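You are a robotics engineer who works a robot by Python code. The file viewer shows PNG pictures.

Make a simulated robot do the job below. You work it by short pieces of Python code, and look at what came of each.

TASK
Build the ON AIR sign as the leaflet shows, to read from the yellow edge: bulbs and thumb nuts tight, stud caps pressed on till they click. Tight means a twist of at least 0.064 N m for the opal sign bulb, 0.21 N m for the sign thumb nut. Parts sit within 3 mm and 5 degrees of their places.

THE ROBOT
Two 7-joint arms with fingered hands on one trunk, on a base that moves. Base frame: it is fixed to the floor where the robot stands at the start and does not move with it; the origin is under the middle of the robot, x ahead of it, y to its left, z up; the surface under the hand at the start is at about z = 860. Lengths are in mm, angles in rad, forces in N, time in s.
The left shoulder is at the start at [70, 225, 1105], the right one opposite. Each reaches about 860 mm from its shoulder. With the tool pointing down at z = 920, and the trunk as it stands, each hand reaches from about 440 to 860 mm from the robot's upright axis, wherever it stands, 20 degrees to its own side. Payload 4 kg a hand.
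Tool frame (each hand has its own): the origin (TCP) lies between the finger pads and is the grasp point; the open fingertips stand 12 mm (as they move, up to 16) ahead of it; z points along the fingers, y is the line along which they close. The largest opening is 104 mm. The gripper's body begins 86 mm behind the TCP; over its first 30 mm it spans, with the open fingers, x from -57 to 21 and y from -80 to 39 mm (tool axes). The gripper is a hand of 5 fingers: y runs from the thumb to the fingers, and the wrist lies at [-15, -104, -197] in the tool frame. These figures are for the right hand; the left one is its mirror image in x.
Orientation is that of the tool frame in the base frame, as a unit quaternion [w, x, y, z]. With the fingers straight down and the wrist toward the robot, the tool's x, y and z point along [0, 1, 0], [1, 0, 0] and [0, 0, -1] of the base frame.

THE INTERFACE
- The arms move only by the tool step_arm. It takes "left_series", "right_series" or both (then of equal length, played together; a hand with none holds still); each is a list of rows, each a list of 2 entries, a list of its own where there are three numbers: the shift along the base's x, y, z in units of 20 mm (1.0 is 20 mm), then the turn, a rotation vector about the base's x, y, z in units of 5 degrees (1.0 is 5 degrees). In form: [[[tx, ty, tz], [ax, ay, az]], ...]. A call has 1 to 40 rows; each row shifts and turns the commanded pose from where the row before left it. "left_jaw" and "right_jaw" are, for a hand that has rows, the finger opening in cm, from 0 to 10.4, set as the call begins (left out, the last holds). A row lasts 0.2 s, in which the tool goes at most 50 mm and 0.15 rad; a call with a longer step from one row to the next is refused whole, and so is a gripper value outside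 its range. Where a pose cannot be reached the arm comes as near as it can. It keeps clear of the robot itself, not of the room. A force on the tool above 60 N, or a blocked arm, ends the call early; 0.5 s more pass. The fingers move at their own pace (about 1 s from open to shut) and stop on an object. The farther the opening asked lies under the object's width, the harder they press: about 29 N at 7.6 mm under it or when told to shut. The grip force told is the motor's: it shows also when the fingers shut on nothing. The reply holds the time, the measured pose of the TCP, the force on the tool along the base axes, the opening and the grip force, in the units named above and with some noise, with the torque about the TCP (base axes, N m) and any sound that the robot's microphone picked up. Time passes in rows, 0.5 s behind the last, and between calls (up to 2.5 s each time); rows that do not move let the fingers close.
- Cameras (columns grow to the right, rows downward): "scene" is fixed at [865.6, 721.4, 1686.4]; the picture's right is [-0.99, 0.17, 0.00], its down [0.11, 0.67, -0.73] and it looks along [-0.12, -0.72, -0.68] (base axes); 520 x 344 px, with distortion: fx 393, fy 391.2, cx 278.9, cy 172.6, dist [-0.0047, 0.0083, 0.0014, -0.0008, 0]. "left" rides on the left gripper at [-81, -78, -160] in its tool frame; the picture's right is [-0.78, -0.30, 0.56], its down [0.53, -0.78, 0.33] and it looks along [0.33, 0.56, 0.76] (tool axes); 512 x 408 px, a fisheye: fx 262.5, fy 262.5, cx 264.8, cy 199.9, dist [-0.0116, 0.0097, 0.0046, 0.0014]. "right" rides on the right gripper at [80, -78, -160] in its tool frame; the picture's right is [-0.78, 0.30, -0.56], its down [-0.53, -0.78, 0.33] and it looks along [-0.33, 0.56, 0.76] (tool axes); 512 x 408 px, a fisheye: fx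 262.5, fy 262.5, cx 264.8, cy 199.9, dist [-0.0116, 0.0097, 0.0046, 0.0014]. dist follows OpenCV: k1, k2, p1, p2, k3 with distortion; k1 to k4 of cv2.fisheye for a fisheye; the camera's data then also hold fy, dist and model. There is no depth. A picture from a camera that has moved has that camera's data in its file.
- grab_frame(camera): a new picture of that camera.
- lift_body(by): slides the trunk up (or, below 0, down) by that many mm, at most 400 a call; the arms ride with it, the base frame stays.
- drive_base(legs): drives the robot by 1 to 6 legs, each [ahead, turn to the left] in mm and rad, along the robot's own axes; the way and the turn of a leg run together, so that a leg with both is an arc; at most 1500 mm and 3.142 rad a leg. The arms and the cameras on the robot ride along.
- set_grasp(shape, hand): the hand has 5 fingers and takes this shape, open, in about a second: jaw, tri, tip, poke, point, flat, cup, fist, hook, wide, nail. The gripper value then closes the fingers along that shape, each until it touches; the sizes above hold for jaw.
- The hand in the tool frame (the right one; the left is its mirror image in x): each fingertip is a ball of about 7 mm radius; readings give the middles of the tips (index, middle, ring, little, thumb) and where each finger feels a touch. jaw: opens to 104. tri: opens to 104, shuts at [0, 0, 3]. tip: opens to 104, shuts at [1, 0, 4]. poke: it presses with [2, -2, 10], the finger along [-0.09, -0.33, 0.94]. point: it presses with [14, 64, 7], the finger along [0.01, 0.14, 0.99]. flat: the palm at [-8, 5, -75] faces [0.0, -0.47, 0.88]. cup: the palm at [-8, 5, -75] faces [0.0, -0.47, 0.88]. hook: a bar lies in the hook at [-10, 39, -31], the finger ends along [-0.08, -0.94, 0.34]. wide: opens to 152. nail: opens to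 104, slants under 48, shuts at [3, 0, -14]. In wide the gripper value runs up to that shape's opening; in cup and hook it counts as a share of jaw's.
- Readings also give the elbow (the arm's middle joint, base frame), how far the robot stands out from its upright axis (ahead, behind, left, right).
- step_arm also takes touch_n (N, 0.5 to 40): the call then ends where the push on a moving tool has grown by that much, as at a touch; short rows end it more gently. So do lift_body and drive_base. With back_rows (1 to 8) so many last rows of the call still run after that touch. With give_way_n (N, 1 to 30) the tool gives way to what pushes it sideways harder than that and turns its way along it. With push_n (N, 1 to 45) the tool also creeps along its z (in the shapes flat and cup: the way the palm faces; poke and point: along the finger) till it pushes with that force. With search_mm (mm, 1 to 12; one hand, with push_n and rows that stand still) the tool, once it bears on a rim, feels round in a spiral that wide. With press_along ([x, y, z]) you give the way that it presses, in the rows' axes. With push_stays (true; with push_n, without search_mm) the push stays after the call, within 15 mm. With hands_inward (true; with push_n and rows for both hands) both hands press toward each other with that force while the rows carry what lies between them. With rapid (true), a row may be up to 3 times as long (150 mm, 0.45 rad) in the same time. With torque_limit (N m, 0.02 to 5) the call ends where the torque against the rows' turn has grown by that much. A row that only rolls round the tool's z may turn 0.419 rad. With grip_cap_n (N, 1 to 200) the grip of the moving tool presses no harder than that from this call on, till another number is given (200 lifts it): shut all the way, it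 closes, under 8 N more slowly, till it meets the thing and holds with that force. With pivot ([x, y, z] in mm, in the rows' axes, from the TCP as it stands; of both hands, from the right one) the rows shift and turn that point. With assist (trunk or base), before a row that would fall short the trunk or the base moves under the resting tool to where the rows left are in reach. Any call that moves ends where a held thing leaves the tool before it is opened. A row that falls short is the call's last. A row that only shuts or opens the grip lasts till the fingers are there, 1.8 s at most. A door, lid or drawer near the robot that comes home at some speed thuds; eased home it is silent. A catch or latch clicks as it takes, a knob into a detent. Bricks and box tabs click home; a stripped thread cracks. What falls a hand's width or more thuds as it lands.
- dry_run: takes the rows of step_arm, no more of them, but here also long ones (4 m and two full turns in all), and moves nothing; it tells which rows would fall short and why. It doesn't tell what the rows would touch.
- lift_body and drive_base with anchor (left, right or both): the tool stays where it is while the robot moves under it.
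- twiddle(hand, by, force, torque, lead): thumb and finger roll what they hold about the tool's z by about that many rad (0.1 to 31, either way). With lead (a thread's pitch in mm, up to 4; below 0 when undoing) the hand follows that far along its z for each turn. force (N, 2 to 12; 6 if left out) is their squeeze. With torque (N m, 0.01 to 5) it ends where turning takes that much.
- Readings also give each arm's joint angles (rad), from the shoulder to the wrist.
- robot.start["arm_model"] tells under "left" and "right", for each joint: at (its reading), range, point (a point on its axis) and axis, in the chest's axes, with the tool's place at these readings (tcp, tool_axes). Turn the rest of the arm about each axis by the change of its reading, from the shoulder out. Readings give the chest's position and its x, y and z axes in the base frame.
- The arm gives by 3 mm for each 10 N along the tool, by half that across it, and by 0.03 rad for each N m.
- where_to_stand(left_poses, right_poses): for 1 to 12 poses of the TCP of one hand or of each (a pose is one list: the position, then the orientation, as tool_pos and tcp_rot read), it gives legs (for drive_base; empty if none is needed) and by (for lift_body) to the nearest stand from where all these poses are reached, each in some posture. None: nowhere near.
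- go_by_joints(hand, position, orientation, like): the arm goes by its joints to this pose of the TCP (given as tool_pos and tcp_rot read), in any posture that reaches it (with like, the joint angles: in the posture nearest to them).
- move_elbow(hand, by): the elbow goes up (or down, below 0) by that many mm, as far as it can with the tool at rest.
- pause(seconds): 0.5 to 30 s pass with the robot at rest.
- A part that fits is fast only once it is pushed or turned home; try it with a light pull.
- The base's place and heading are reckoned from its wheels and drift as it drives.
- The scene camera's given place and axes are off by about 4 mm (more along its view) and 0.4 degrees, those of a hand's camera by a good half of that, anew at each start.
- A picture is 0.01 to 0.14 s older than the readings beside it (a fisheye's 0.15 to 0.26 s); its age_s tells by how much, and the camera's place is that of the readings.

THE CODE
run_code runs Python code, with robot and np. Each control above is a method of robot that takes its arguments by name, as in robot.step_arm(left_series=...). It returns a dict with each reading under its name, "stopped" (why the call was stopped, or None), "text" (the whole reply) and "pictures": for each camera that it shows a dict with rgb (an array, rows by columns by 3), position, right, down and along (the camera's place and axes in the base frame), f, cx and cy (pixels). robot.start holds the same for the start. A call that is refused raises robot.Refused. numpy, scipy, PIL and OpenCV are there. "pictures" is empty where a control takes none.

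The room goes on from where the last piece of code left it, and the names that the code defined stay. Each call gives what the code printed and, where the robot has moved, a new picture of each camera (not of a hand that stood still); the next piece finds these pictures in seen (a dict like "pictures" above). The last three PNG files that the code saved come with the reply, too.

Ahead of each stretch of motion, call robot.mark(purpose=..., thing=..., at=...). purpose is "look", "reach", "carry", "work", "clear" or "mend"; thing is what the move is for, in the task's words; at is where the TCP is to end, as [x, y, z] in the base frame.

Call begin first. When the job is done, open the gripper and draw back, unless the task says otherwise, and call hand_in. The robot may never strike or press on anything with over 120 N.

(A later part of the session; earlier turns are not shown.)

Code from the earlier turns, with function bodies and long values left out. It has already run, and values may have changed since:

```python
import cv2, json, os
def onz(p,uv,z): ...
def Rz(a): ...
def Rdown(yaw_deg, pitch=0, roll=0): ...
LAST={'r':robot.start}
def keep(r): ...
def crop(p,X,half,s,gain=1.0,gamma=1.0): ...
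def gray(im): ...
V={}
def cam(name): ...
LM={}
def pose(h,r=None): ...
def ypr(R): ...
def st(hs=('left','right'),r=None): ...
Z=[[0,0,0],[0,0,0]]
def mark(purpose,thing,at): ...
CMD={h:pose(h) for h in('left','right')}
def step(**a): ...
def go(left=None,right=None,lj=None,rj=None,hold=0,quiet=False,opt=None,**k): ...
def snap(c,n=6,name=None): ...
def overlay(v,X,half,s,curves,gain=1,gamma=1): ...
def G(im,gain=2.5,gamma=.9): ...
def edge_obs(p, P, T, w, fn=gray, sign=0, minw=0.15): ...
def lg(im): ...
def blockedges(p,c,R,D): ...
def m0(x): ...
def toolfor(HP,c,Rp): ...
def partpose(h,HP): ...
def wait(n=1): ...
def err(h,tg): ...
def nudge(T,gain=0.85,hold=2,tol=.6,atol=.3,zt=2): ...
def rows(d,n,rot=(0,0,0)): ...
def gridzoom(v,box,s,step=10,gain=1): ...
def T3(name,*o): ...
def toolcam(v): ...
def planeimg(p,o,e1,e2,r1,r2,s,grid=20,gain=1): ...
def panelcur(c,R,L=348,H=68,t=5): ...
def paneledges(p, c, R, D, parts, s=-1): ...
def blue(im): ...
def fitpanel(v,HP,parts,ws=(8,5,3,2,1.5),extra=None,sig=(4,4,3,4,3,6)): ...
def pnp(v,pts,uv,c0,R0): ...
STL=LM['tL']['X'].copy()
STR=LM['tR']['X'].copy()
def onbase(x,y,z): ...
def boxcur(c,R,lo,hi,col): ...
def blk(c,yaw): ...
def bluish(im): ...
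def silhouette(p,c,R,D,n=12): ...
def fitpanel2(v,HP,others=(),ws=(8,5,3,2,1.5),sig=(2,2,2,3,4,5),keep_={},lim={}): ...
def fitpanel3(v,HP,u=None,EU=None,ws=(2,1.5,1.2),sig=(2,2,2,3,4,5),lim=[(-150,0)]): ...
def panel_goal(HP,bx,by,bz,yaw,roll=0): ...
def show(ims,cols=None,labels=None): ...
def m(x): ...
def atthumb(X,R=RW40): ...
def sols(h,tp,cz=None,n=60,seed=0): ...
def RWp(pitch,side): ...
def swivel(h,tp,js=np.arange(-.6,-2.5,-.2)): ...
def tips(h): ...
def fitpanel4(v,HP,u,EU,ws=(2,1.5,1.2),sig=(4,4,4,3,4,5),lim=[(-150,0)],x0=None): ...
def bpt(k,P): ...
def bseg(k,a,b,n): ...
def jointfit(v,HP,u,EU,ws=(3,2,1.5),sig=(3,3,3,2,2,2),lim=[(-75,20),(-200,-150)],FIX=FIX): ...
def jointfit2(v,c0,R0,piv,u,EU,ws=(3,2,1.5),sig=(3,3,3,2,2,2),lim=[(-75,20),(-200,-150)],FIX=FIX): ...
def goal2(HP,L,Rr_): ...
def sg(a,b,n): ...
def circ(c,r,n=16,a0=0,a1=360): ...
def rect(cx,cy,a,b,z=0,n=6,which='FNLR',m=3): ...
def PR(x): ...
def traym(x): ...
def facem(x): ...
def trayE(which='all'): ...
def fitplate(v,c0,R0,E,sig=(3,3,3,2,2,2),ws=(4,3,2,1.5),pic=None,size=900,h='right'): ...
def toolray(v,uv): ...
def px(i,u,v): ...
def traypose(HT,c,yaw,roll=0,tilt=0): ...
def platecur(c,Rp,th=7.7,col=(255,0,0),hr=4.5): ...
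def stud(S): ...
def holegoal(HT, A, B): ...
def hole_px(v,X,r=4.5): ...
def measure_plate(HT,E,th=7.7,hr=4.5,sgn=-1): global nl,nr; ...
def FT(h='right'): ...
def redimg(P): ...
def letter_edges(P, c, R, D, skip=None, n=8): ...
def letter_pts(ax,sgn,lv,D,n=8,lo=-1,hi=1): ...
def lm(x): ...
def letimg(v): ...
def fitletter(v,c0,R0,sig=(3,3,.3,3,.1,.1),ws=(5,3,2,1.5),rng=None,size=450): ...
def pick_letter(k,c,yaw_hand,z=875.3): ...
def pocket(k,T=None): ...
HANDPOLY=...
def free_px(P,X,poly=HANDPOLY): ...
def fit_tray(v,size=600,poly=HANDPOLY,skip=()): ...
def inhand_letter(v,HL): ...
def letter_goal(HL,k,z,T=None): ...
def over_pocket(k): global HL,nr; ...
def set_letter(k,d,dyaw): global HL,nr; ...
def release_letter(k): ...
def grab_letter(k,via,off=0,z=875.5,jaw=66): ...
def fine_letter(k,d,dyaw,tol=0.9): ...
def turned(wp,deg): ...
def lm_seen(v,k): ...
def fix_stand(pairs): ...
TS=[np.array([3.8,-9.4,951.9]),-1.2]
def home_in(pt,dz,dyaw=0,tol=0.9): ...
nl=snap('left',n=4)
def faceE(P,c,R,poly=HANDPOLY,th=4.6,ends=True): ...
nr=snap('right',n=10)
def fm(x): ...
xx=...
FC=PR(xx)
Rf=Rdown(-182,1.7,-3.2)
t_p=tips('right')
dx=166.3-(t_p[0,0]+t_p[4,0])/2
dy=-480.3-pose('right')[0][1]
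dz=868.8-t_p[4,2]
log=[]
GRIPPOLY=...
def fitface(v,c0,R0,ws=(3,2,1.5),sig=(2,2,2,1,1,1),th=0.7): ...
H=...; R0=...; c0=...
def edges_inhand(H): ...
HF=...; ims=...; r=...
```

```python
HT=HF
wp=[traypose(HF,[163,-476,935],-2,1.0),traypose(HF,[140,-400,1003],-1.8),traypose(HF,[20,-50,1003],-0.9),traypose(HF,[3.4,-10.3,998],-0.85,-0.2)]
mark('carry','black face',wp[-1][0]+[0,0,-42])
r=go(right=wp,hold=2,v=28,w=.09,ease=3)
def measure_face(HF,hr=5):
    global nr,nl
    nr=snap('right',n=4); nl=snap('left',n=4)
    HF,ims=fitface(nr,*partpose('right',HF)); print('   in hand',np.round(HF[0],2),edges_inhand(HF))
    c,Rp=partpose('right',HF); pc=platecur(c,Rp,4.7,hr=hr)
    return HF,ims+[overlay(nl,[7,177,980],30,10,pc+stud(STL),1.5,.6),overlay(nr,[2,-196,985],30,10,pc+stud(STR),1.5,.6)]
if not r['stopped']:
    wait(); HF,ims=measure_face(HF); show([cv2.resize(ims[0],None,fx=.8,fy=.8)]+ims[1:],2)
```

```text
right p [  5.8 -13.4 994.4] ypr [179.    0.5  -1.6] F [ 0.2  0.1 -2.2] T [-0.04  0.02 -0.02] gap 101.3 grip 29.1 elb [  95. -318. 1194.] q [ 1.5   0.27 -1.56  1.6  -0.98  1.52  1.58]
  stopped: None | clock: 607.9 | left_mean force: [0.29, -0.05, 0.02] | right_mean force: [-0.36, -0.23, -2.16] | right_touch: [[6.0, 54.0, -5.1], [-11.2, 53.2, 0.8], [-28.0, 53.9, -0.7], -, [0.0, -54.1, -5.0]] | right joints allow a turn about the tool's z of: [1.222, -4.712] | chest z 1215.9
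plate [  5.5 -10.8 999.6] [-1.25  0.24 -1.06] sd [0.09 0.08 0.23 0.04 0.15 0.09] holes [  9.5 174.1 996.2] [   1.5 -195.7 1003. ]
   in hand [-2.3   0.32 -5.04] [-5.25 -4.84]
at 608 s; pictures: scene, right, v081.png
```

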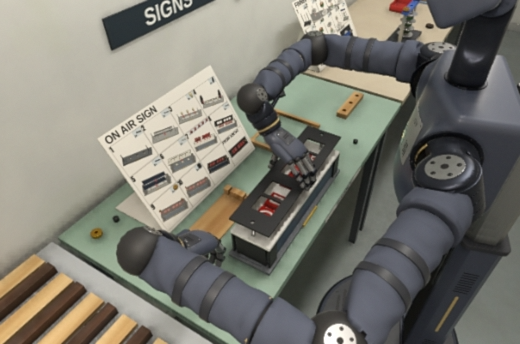

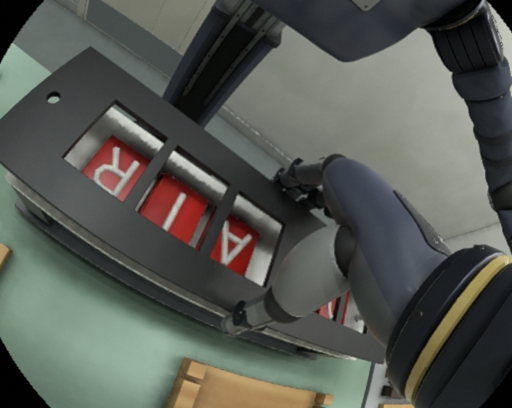

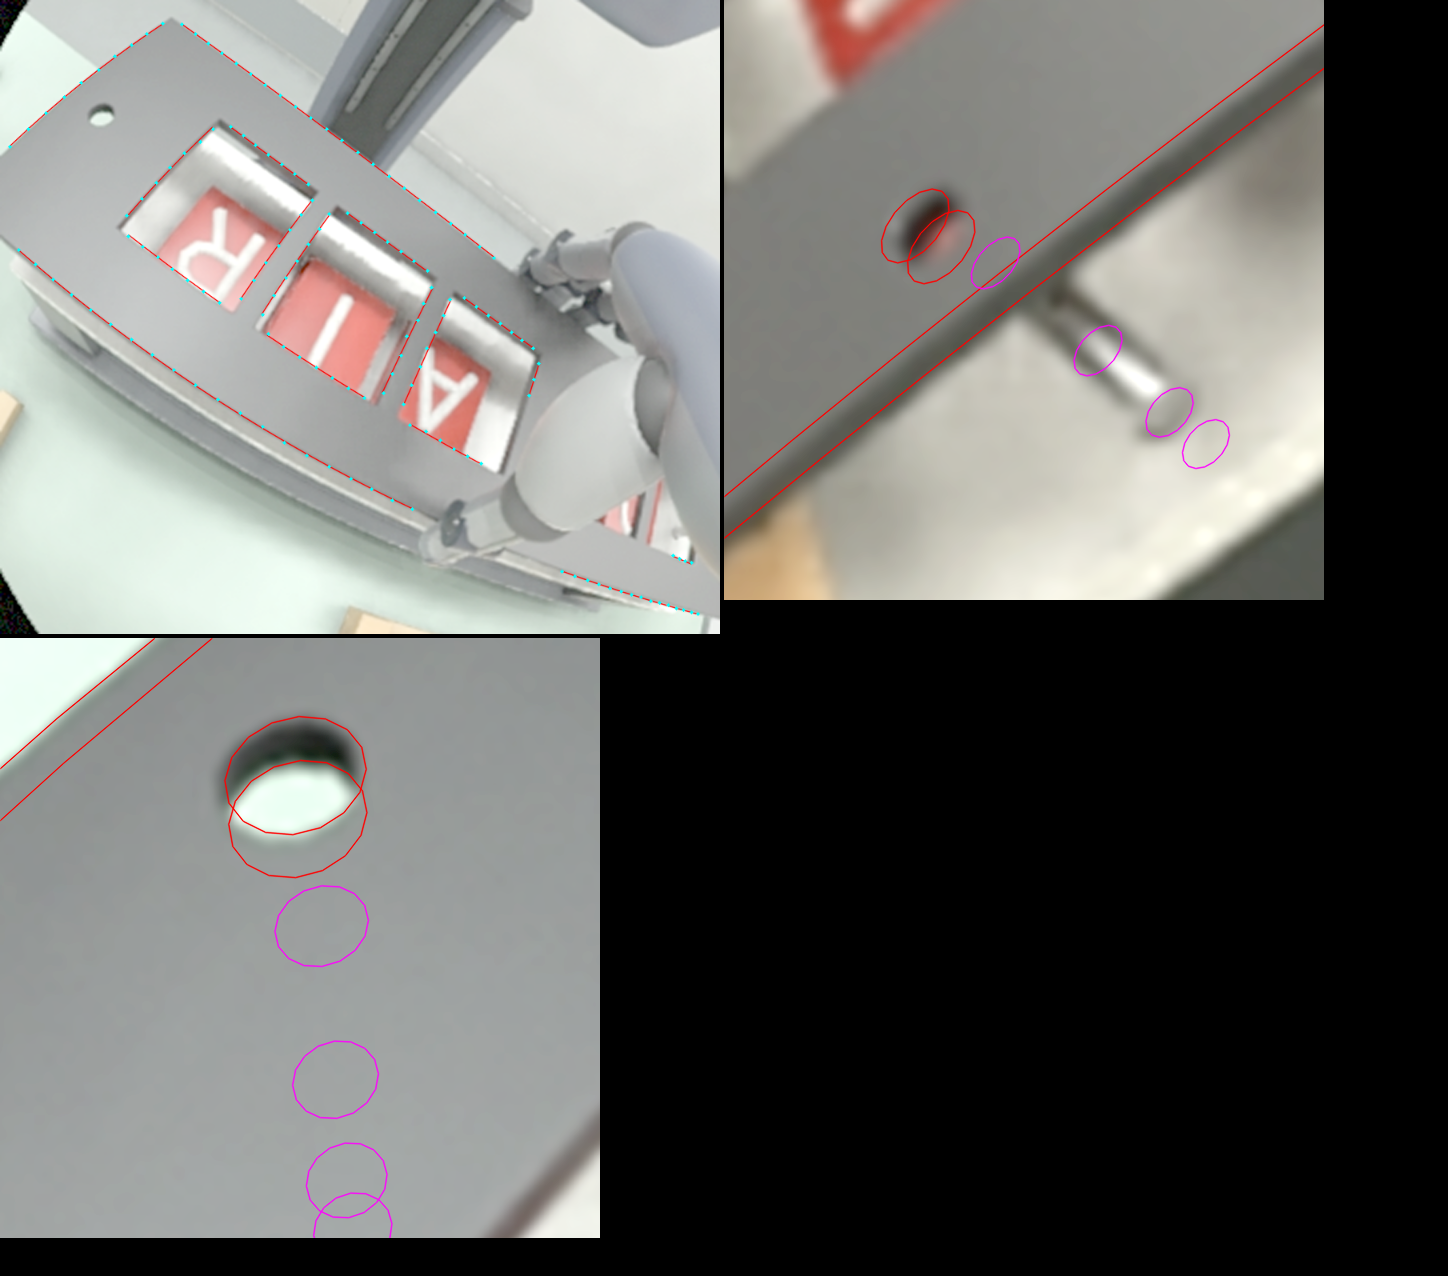

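```python
def tray_edge_off(v,poly=GRIPPOLY):
    P=cam(v); R0=Rz(np.radians(TS[1])); e=sg((53.6,195,-8.3),(53.6,-195,-8.3),60); X=e@R0.T+TS[0]; ok=free_px(P,X,poly); X=X[ok]; e=e[ok]
    T=np.tile(R0[:,1],(len(X),1)); uv,n_,good=edge_obs(P,X,T,2.5,gray,minw=.3)
    Y=np.array([onz(P,u,X[0,2]) for u in uv[good]]); dx=((Y-TS[0])@R0)[:,0]-53.6; yy=e[good,1]
    k=np.polyfit(yy,dx,1); m_=np.abs(dx-np.polyval(k,yy))<.6; k=np.polyfit(yy[m_],dx[m_],1)
    print(v,'tray edge offset at right hole %.2f, left hole %.2f'%(np.polyval(k,-185),np.polyval(k,185)),m_.sum(),round(yy[m_].min()),round(yy[m_].max())); return k
tray_edge_off(nr)
for v in [k for k in V if k.startswith('R_') and 122<int(k[2:])<165]:
    p=V[v]['pose'][0]
    if abs(p[0])<15 and p[2]<1030: print(np.round(p),V[v]['stand'],end=' '); tray_edge_off(v,HANDPOLY)
```

```text
R_161 tray edge offset at right hole 0.78, left hole -0.82 48 -195 195
[  5.  -9. 955.] 2 R_123 tray edge offset at right hole -0.43, left hole -1.13 28 -155 188
[  4.  -8. 951.] 2 R_124 tray edge offset at right hole -0.98, left hole -1.43 52 -175 188
[  7.  -7. 948.] 2 R_125 tray edge offset at right hole -0.72, left hole 0.03 43 -175 182
[  3. -22. 972.] 2 R_130 tray edge offset at right hole 1.13, left hole 0.59 54 -195 195
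[  2. -22. 964.] 2 R_131 tray edge offset at right hole 0.10, left hole -0.25 58 -195 182
[  1. -88. 975.] 2 R_134 tray edge offset at right hole -0.22, left hole -0.11 52 -195 149
[  3. -85. 965.] 2 R_135 tray edge offset at right hole 0.01, left hole 0.08 48 -195 136
[   3. -140.  976.] 2 R_138 tray edge offset at right hole 0.10, left hole 0.23 45 -195 96
[  -3. -138.  971.] 2 R_139 tray edge offset at right hole -0.86, left hole -0.54 44 -195 89
[   1. -137.  965.] 2 R_140 tray edge offset at right hole 0.35, left hole -0.25 43 -195 83
[   1. -177. 1024.] 3 R_145 tray edge offset at right hole 0.43, left hole 1.44 54 -195 155
[  7. 111. 975.] 3 R_146 tray edge offset at right hole 0.89, left hole -0.97 39 -69 195
[  5. 112. 965.] 3 R_147 tray edge offset at right hole 1.62, left hole -0.42 40 -63 195
[  3.  61. 972.] 3 R_150 tray edge offset at right hole 0.77, left hole -1.22 48 -116 195
[  4.  61. 964.] 3 R_151 tray edge offset at right hole 0.60, left hole -1.68 47 -109 195
[  6. -13. 994.] 3 R_161 tray edge offset at right hole 0.79, left hole -0.77 55 -195 195
at 608 s; pictures: none, as the robot has not moved
```

```python
print('cmd-pose',np.round(CMD['right'][0]-pose('right')[0],1))
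step(right_series=rows([-0.6,0.1,-6.0],2,[0.65,0,0.05])+[Z]*3); st('right')
HF,ims=measure_face(HF); tray_edge_off(nr); show(ims[1:],2)
```

```text
cmd-pose [-0.   0.5 -1.8]
right p [  5.2 -13.9 988.4] ypr [179.    0.4  -2.4] F [ 0.5  0.7 -2. ] T [-0.01 -0.03 -0.01] gap 99.3 grip 27.2 elb [  97. -320. 1190.] q [ 1.49  0.28 -1.56  1.61 -1.    1.51  1.57]
  stopped: None | clock: 609.9 | left_mean force: [-0.17, 0.0, -0.07] | right_mean force: [0.11, -0.3, -2.2] | right_touch: [[6.7, 54.0, -4.9], [-10.6, 53.4, 1.1], [-26.7, 54.5, -1.6], -, [0.9, -55.0, -4.8]] | right joints allow a turn about the tool's z of: [1.222, -4.712] | chest z 1215.9
plate [  4.9 -12.1 993.7] [-1.54  0.12 -0.15] sd [0.09 0.08 0.23 0.04 0.16 0.09] holes [  9.9 172.9 993.2] [  -0.  -197.   994.2]
   in hand [-2.07  0.35 -5.23] [-5.49 -4.97]
R_163 tray edge offset at right hole 1.19, left hole -0.73 47 -188 195
at 610 s; pictures: scene, right, v082.png
```

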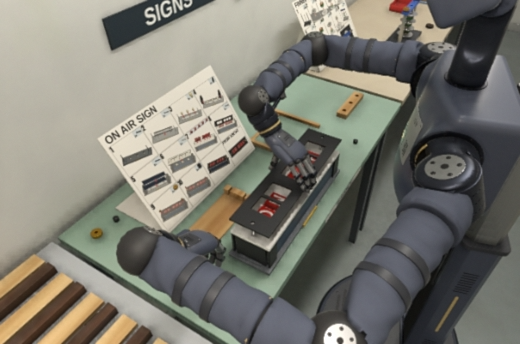

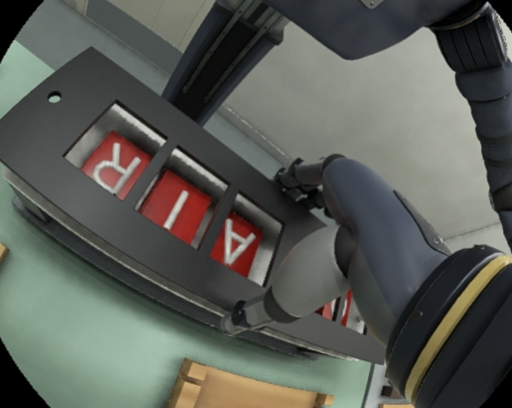

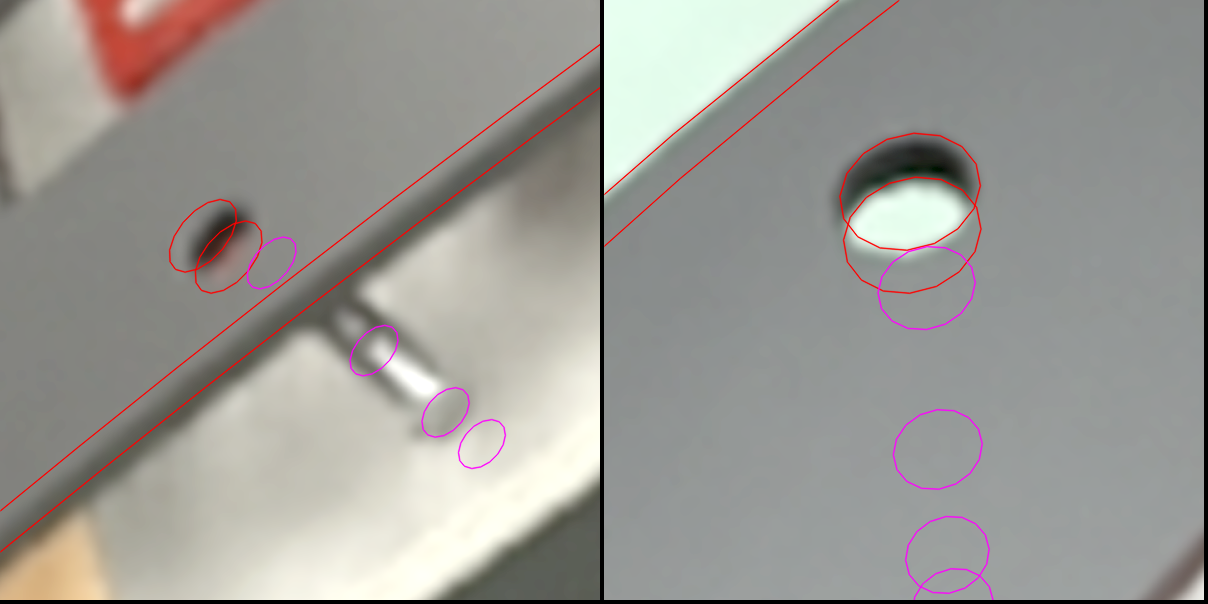

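```python
print('cmd-pose',np.round(CMD['right'][0]-pose('right')[0],1),np.round(ypr(CMD['right'][1]),2))
step(right_series=rows([-0.1,0.6,-2.0],1,[0,0,0.5])+[Z]*3); st('right')
HF,ims=measure_face(HF); tray_edge_off(nr); show(ims[1:],2)
```

```text
cmd-pose [-0.1  1.5 -1.7] [179.16   0.39  -2.37]
right p [  5.3 -12.8 987.7] ypr [179.4   0.3  -2.4] F [-0.2 -0.4 -0.1] T [ 0.01 -0.    0.02] gap 99.2 grip 25.4 elb [  96. -318. 1186.] q [ 1.49  0.28 -1.56  1.61 -1.    1.51  1.56]
  stopped: None | clock: 611.2 | left_mean force: [0.19, 0.05, -0.12] | right_mean force: [-0.11, -0.03, -0.39] | right_touch: [[5.6, 54.1, -6.5], [-11.6, 53.9, 1.4], [-27.2, 54.1, -0.1], -, [0.5, -54.2, -5.2]] | right joints allow a turn about the tool's z of: [1.222, -4.712] | chest z 1215.9
plate [  5.1 -11.  993. ] [-1.17  0.08  0.49] sd [0.09 0.08 0.23 0.03 0.16 0.09] holes [  8.8 173.9 994.6] [   1.3 -196.   991.5]
   in hand [-1.97  0.31 -5.27] [-5.47 -5.07]
R_165 tray edge offset at right hole 1.06, left hole -0.34 44 -188 182
at 611 s; pictures: scene, v083.png
```

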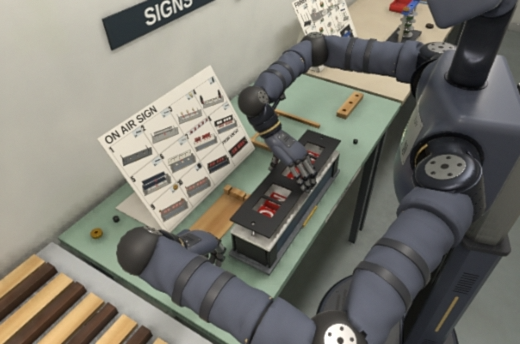

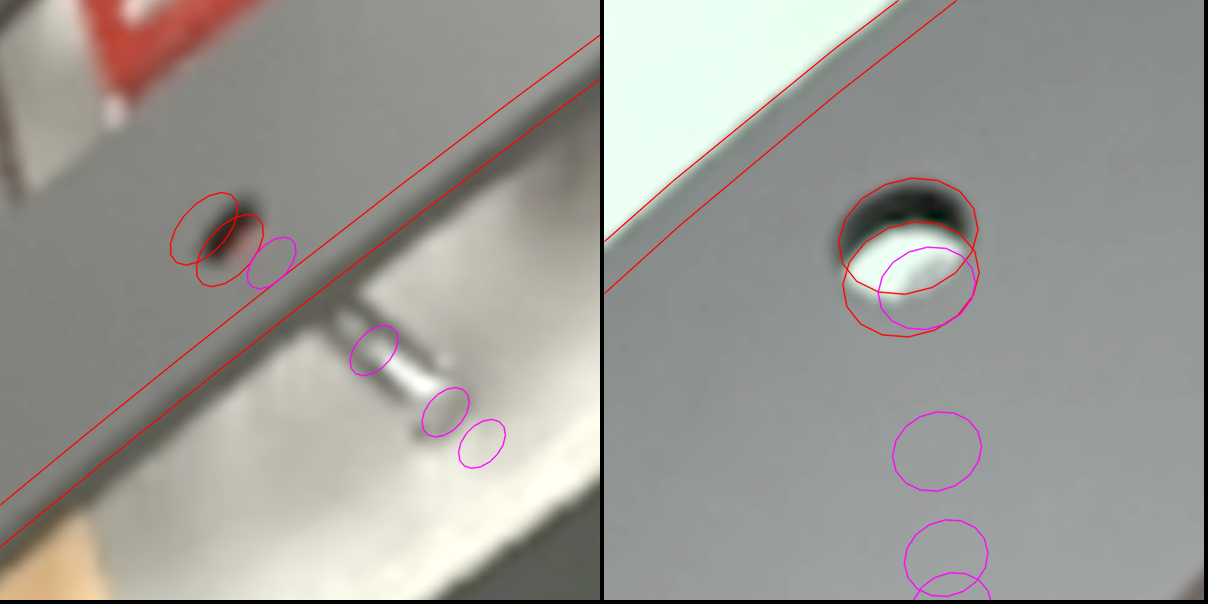

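```python
print('cmd-pose',np.round(CMD['right'][0]-pose('right')[0],1),np.round(ypr(CMD['right'][1]),2))
step(right_series=rows([-0.8,1.3,0],2,[0,0,-0.2])+[Z]*3); st('right')
HF,ims=measure_face(HF); show(ims[1:]+[crop(cam(nr),[0,-195.5,990],14,21,1.3,.7)],2)
```

```text
cmd-pose [-0.3  1.  -3. ] [179.66   0.39  -2.37]
right p [  4.3 -11.8 984.8] ypr [179.5   0.3  -2.3] F [ 0.1 -0.  -2.1] T [ 0.02 -0.04  0.  ] gap 99.3 grip 25.6 elb [  98. -318. 1187.] q [ 1.48  0.27 -1.56  1.6  -1.    1.51  1.56]
  stopped: None | clock: 612.6 | left_mean force: [-0.11, 0.0, -0.01] | right_mean force: [-0.12, 0.21, -2.47] | right_touch: [[5.5, 54.0, -6.2], [-11.2, 54.0, 1.5], [-27.6, 54.4, -0.7], -, [-0.1, -54.2, -5.2]] | right joints allow a turn about the tool's z of: [1.222, -4.712] | chest z 1215.9
plate [  4.2  -9.8 990.3] [-0.88  0.14 -0.14] sd [0.09 0.07 0.23 0.04 0.16 0.09] holes [  7.1 175.2 989.9] [   1.4 -194.8  990.8]
   in hand [-2.24  0.11 -5.45] [-5.63 -5.28]
at 613 s; pictures: scene, v084.png
```

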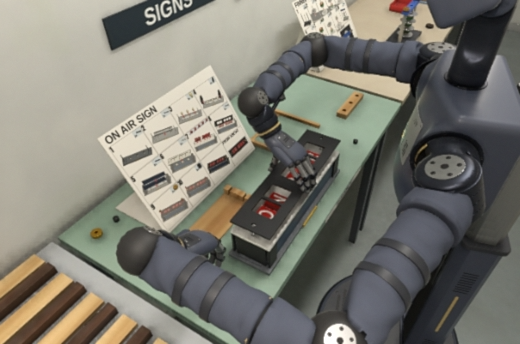

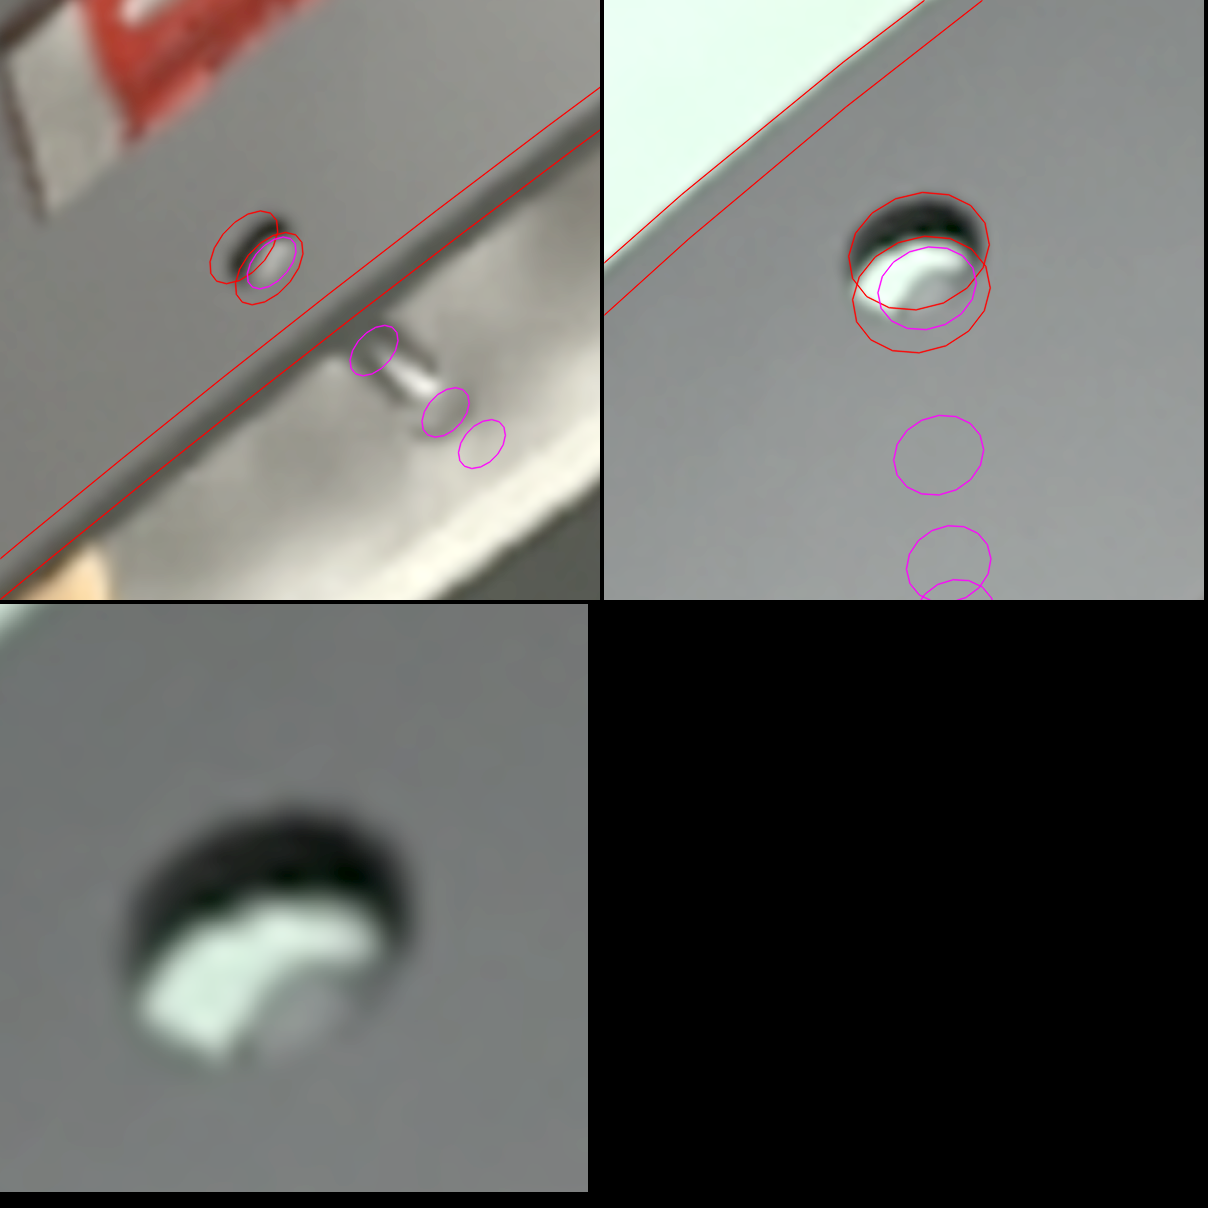

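```python
for d,w_ in (([-0.4,0.2,-2.5],[0,0,-0.25]),([0,0,-4],[0,0,0]),([0,0,-6],[0,0,0])):
    r=step(right_series=rows(d,2,w_)+[Z]*2); F,Tq,Fm=FT(); print(np.round(pose('right')[0],1),np.round(ypr(pose('right')[1]),1),F,Tq,Fm,r['right_touch'])
    if abs(Tq[0])>0.07 or Fm[2]>-1.1 or r['stopped']: break
HF,ims=measure_face(HF); show(ims[1:],2)
```

```text
[  4.4 -10.3 983. ] [179.1   0.2  -2.3] [-1.7 -0.9 -2.1] [-0.02 -0.    0.03] [-0.35, 0.22, -1.81] [[7.5, 53.8, -5.0], [-10.8, 53.8, 1.2], [-26.7, 54.3, -0.3], None, [0.1, -54.9, -4.5]]
[  4.7 -10.7 979.1] [179.1   0.2  -2.3] [-0.1  0.  -1.7] [-0.01  0.    0.07] [0.14, 0.48, -1.97] [[6.5, 53.7, -5.1], [-10.5, 54.1, 0.6], [-26.8, 54.1, -0.5], None, [0.0, -54.0, -4.8]]
[  3.6 -10.8 972.9] [179.1   0.2  -2.3] [ 0.1  0.1 -1.9] [ 0.   -0.02  0.05] [-0.41, 0.41, -2.23] [[5.9, 53.6, -4.5], [-10.9, 53.7, 1.2], [-27.4, 54.3, -1.0], None, [0.0, -53.9, -3.9]]
plate [  3.5  -8.6 977.5] [-1.06  0.19  1.36] sd [0.09 0.07 0.24 0.04 0.17 0.09] holes [  6.9 176.3 981.9] [   0.  -193.5  973.2]
   in hand [-2.43  0.2  -4.54] [-4.58 -4.51]
at 615 s; pictures: scene, right, v085.png
```

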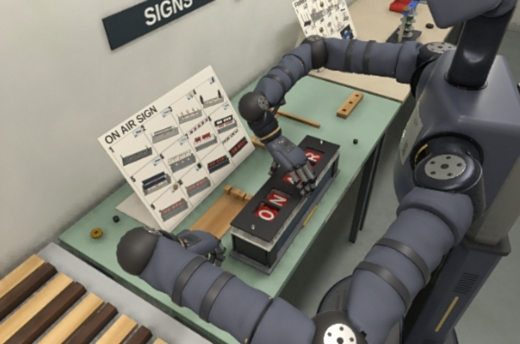

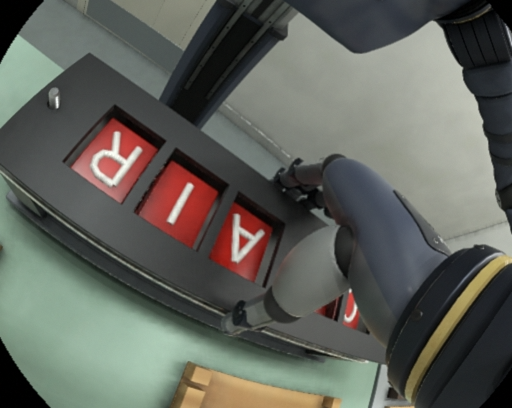

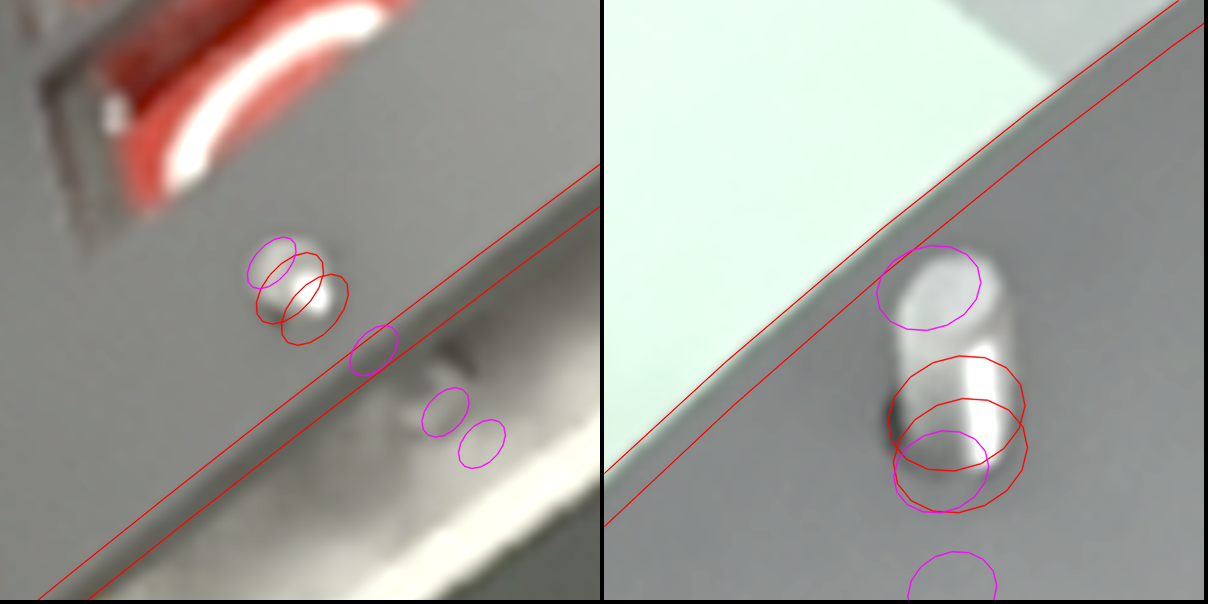

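```python
for d,w_ in (([-0.3,0.3,-6],[-1.0,0,0.15]),([0,0,-6],[0,0,0]),([0,0,-5],[0,0,0]),([0,0,-5],[0,0,0])):
    r=step(right_series=rows(d,2,w_)+[Z]*2); F,Tq,Fm=FT(); print(np.round(pose('right')[0],1),np.round(ypr(pose('right')[1]),1),F,Tq,Fm,r['right_touch'])
    if abs(Tq[0])>0.08 or Fm[2]>-1.0 or r['stopped']: break
HF,ims=measure_face(HF); show([crop(cam(nl),[5,120,955],60,5.5,1.3,.7),crop(cam(nr),[10,-140,955],75,4.4,1.3,.7)],2)
```

```text
[  3.3 -10.7 966.4] [179.2   0.5  -1.7] [-1.1  0.3 -2.3] [-0.02 -0.    0.06] [-1.46, 1.1, -2.2] [[6.0, 52.7, -5.1], [-11.0, 53.2, 1.4], [-27.9, 53.5, 0.6], None, [0.2, -54.5, -3.9]]
[  3.2 -11.6 962.1] [179.3   0.5  -1.6] [-2.1 -0.6 -0.8] [-0.03 -0.01  0.05] [-2.0, 1.91, -1.35] [[6.2, 53.3, -6.3], [-11.0, 52.5, 1.3], [-26.6, 54.7, 0.5], None, [0.0, -55.0, -2.9]]
[  3.1 -10.  959.2] [179.2   0.5  -1.7] [-0.8 -1.4  4. ] [-0.02  0.02  0.08] [-0.75, -0.66, 4.14] [[5.8, 53.0, -5.1], [-10.5, 52.8, 1.8], [-26.8, 54.5, 1.3], None, [-0.2, -55.2, -3.8]]
plate [  4.2  -7.9 964.1] [-1.04  1.07  0.47] sd [0.09 0.07 0.25 0.04 0.15 0.09] holes [  7.6 177.1 965.6] [   0.8 -192.9  962.6]
   in hand [-2.25 -1.03 -4.84] [-4.28 -5.41]
at 618 s; pictures: scene, right, v086.png
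```

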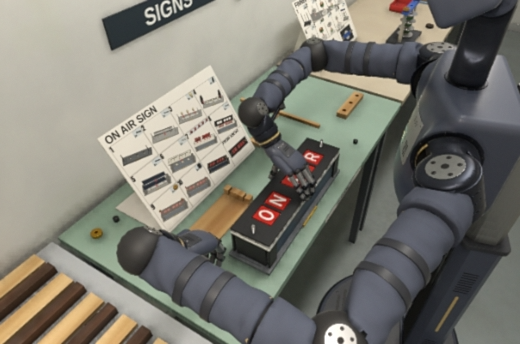

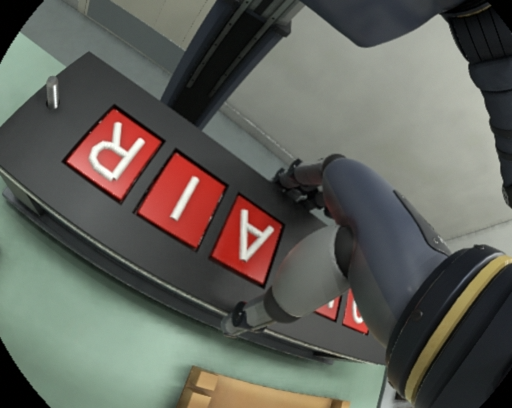

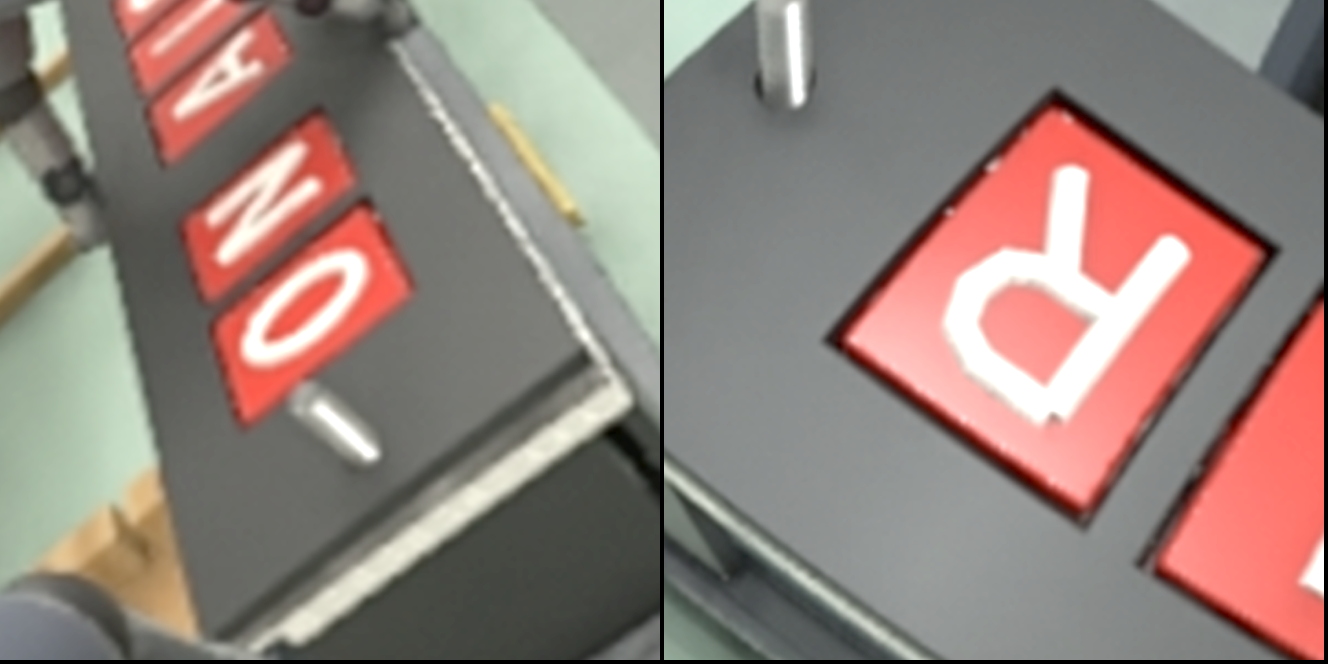

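```python
nr=snap('right',n=10); nl=snap('left',n=10)
c,Rp=partpose('right',HF); pc=platecur(c,Rp,4.7,hr=5); tc_=platecur(TS[0],Rz(np.radians(TS[1])),8.3,(0,255,0))[:2]
show([crop(cam(nr),[0,-195,968],14,22,1.6,.6),crop(cam(nl),[6.6,175,968],14,22,1.6,.6),overlay(nl,[0,192,955],40,8,pc[:2]+tc_,1.4,.6),overlay(nr,[55,-110,955],40,8,pc[:2]+tc_,1.4,.6)],2)
```

```text
at 618 s; pictures: v087.png
```

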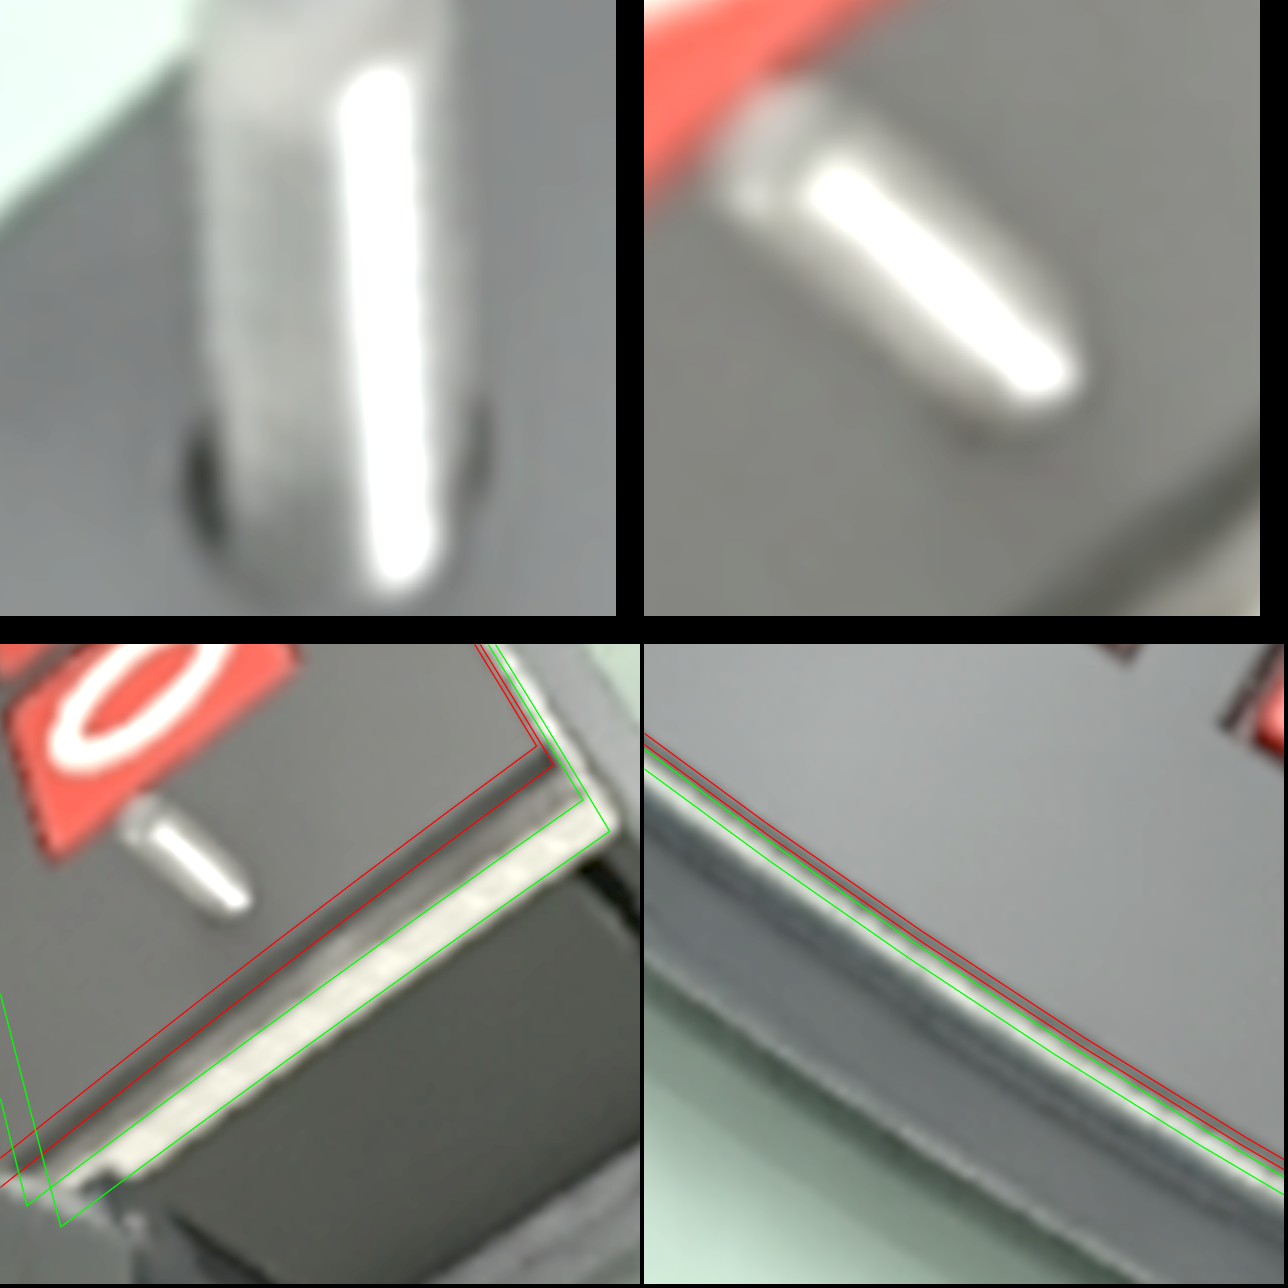

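```python
mark('clear','black face',pose('right')[0])
CMD['right']=pose('right')
r=step(right_series=[Z]*3,right_jaw=11.8); st('right')
nr=snap('right',n=6); nl=snap('left',n=6)
H,ims=fitface(nr,c+[0,0,-6],Rz(np.radians(-1.05)),ws=(6,4,3,2,1.5),sig=(2,2,5,1,1,2))
show([crop(cam(nl),[5,150,955],60,5.5,1.3,.7),crop(cam(nr),[10,-140,955],75,4.4,1.3,.7)],2)
```

```text
right p [  3.1  -9.7 959.7] ypr [179.2   0.5  -1.7] F [-0.1 -0.2  0.2] T [ 0.01 -0.02  0.02] gap 117.7 grip 0.1 elb [  91. -314. 1176.] q [ 1.45  0.26 -1.59  1.58 -1.03  1.48  1.55]
  stopped: None | clock: 621.0 | left_mean force: [0.11, -0.14, -0.13] | right_mean force: [-0.3, 0.16, -0.32] | right joints allow a turn about the tool's z of: [1.222, -4.887] | chest z 1216.3
plate [  3.9  -8.1 959.2] [-0.94  0.24  0.96] sd [0.08 0.08 0.24 0.03 0.16 0.1 ] holes [  7.  176.9 962.3] [   0.9 -193.   956.1]
at 621 s; pictures: scene, right, v088.png
```

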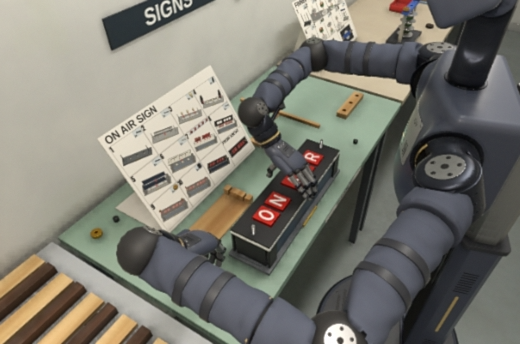

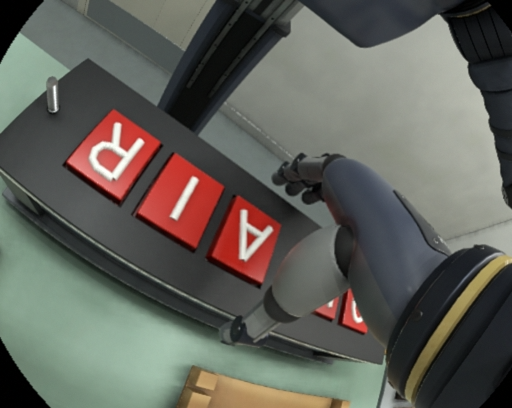

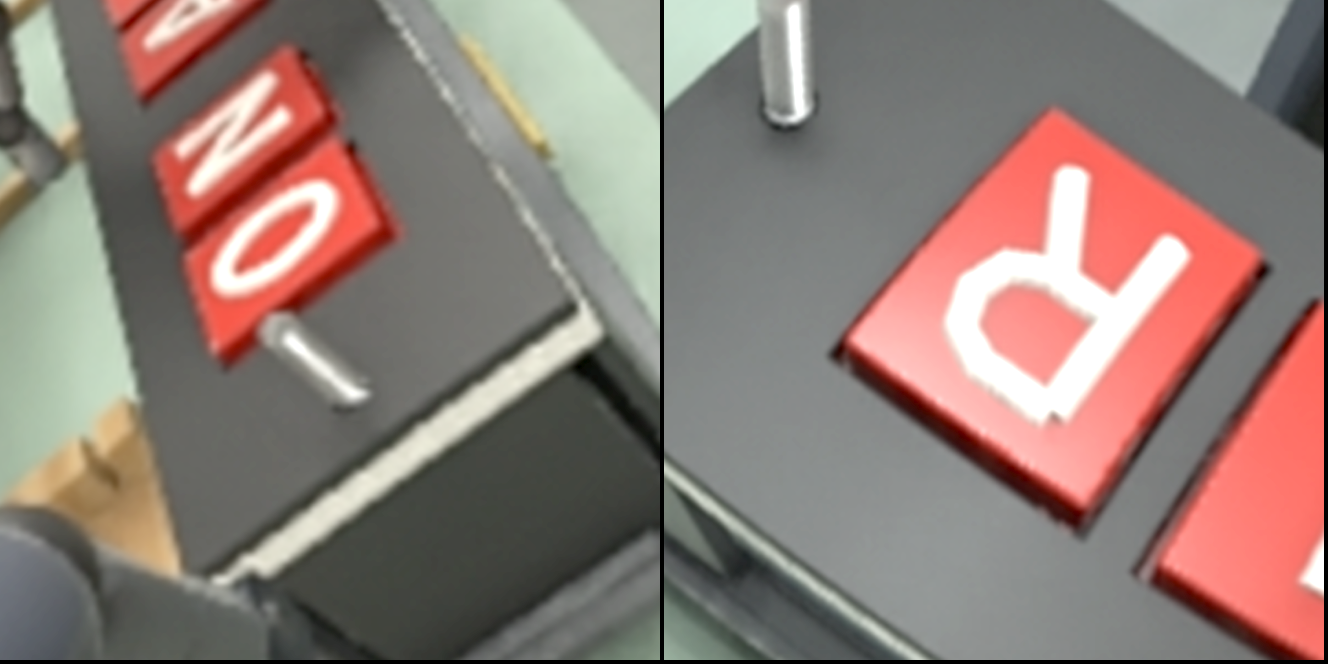

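```python
mark('clear','black face',[40,-193,1035])
step(right_series=rows([0,0,26],2))
go(right=[(np.array([6,-20,1025.]),Rdown(-181)),(np.array([40,-193,1040.]),Rdown(-165))],rj=80,quiet=True)
keep(robot.set_grasp(shape='tip',hand='left')); st(); print(np.round(LAST['r']['left_fingertips'],1))
nl=snap('left',n=8); nr=snap('right',n=6)
X=LM['nut1']['X']
show([crop(cam(nl),X,22,14,1.2,.8),overlay(nl,X,22,14,[(circ(np.r_[X[:2]+[-1,0.5],z],r_,32),(255,0,0)) for z,r_ in((873.5,15),(860.4,15),(873.5,4))],1.2,.8),crop(cam(nl),[5,150,955],60,5,1.3,.7),crop(cam(nr),[-45,-383,868],20,15,1.5,.6)],2)
```

```text
left p [  13.6  338.6 1000.8] ypr [-89.4   0.2   0.1] F [-0.   0.5  0. ] T [0.   0.   0.02] gap 99.8 grip 0.1 elb [-282.  425. 1165.] q [ 1.18  1.13 -1.07  1.44  2.04 -1.66 -1.49]
right p [  42.  -193.2 1037.5] ypr [-165.3   -0.1    0.3] F [0.7 0.1 0. ] T [-0.01  0.01  0.  ] gap 80.7 grip 0.1 elb [  75. -454. 1223.] q [ 1.6   0.7  -1.53  1.87 -0.93  1.85  1.27]
  stopped: None | clock: 624.9 | chest z 1213.9
[[ -0.5  54.4   3.8]
 [  9.1  -3.  -45.4]
 [ 25.4  -6.9 -53.9]
 [ 36.6  -8.4 -57. ]
 [  0.1 -59.1   1.8]]
at 625 s; pictures: scene, right, left, v089.png
```

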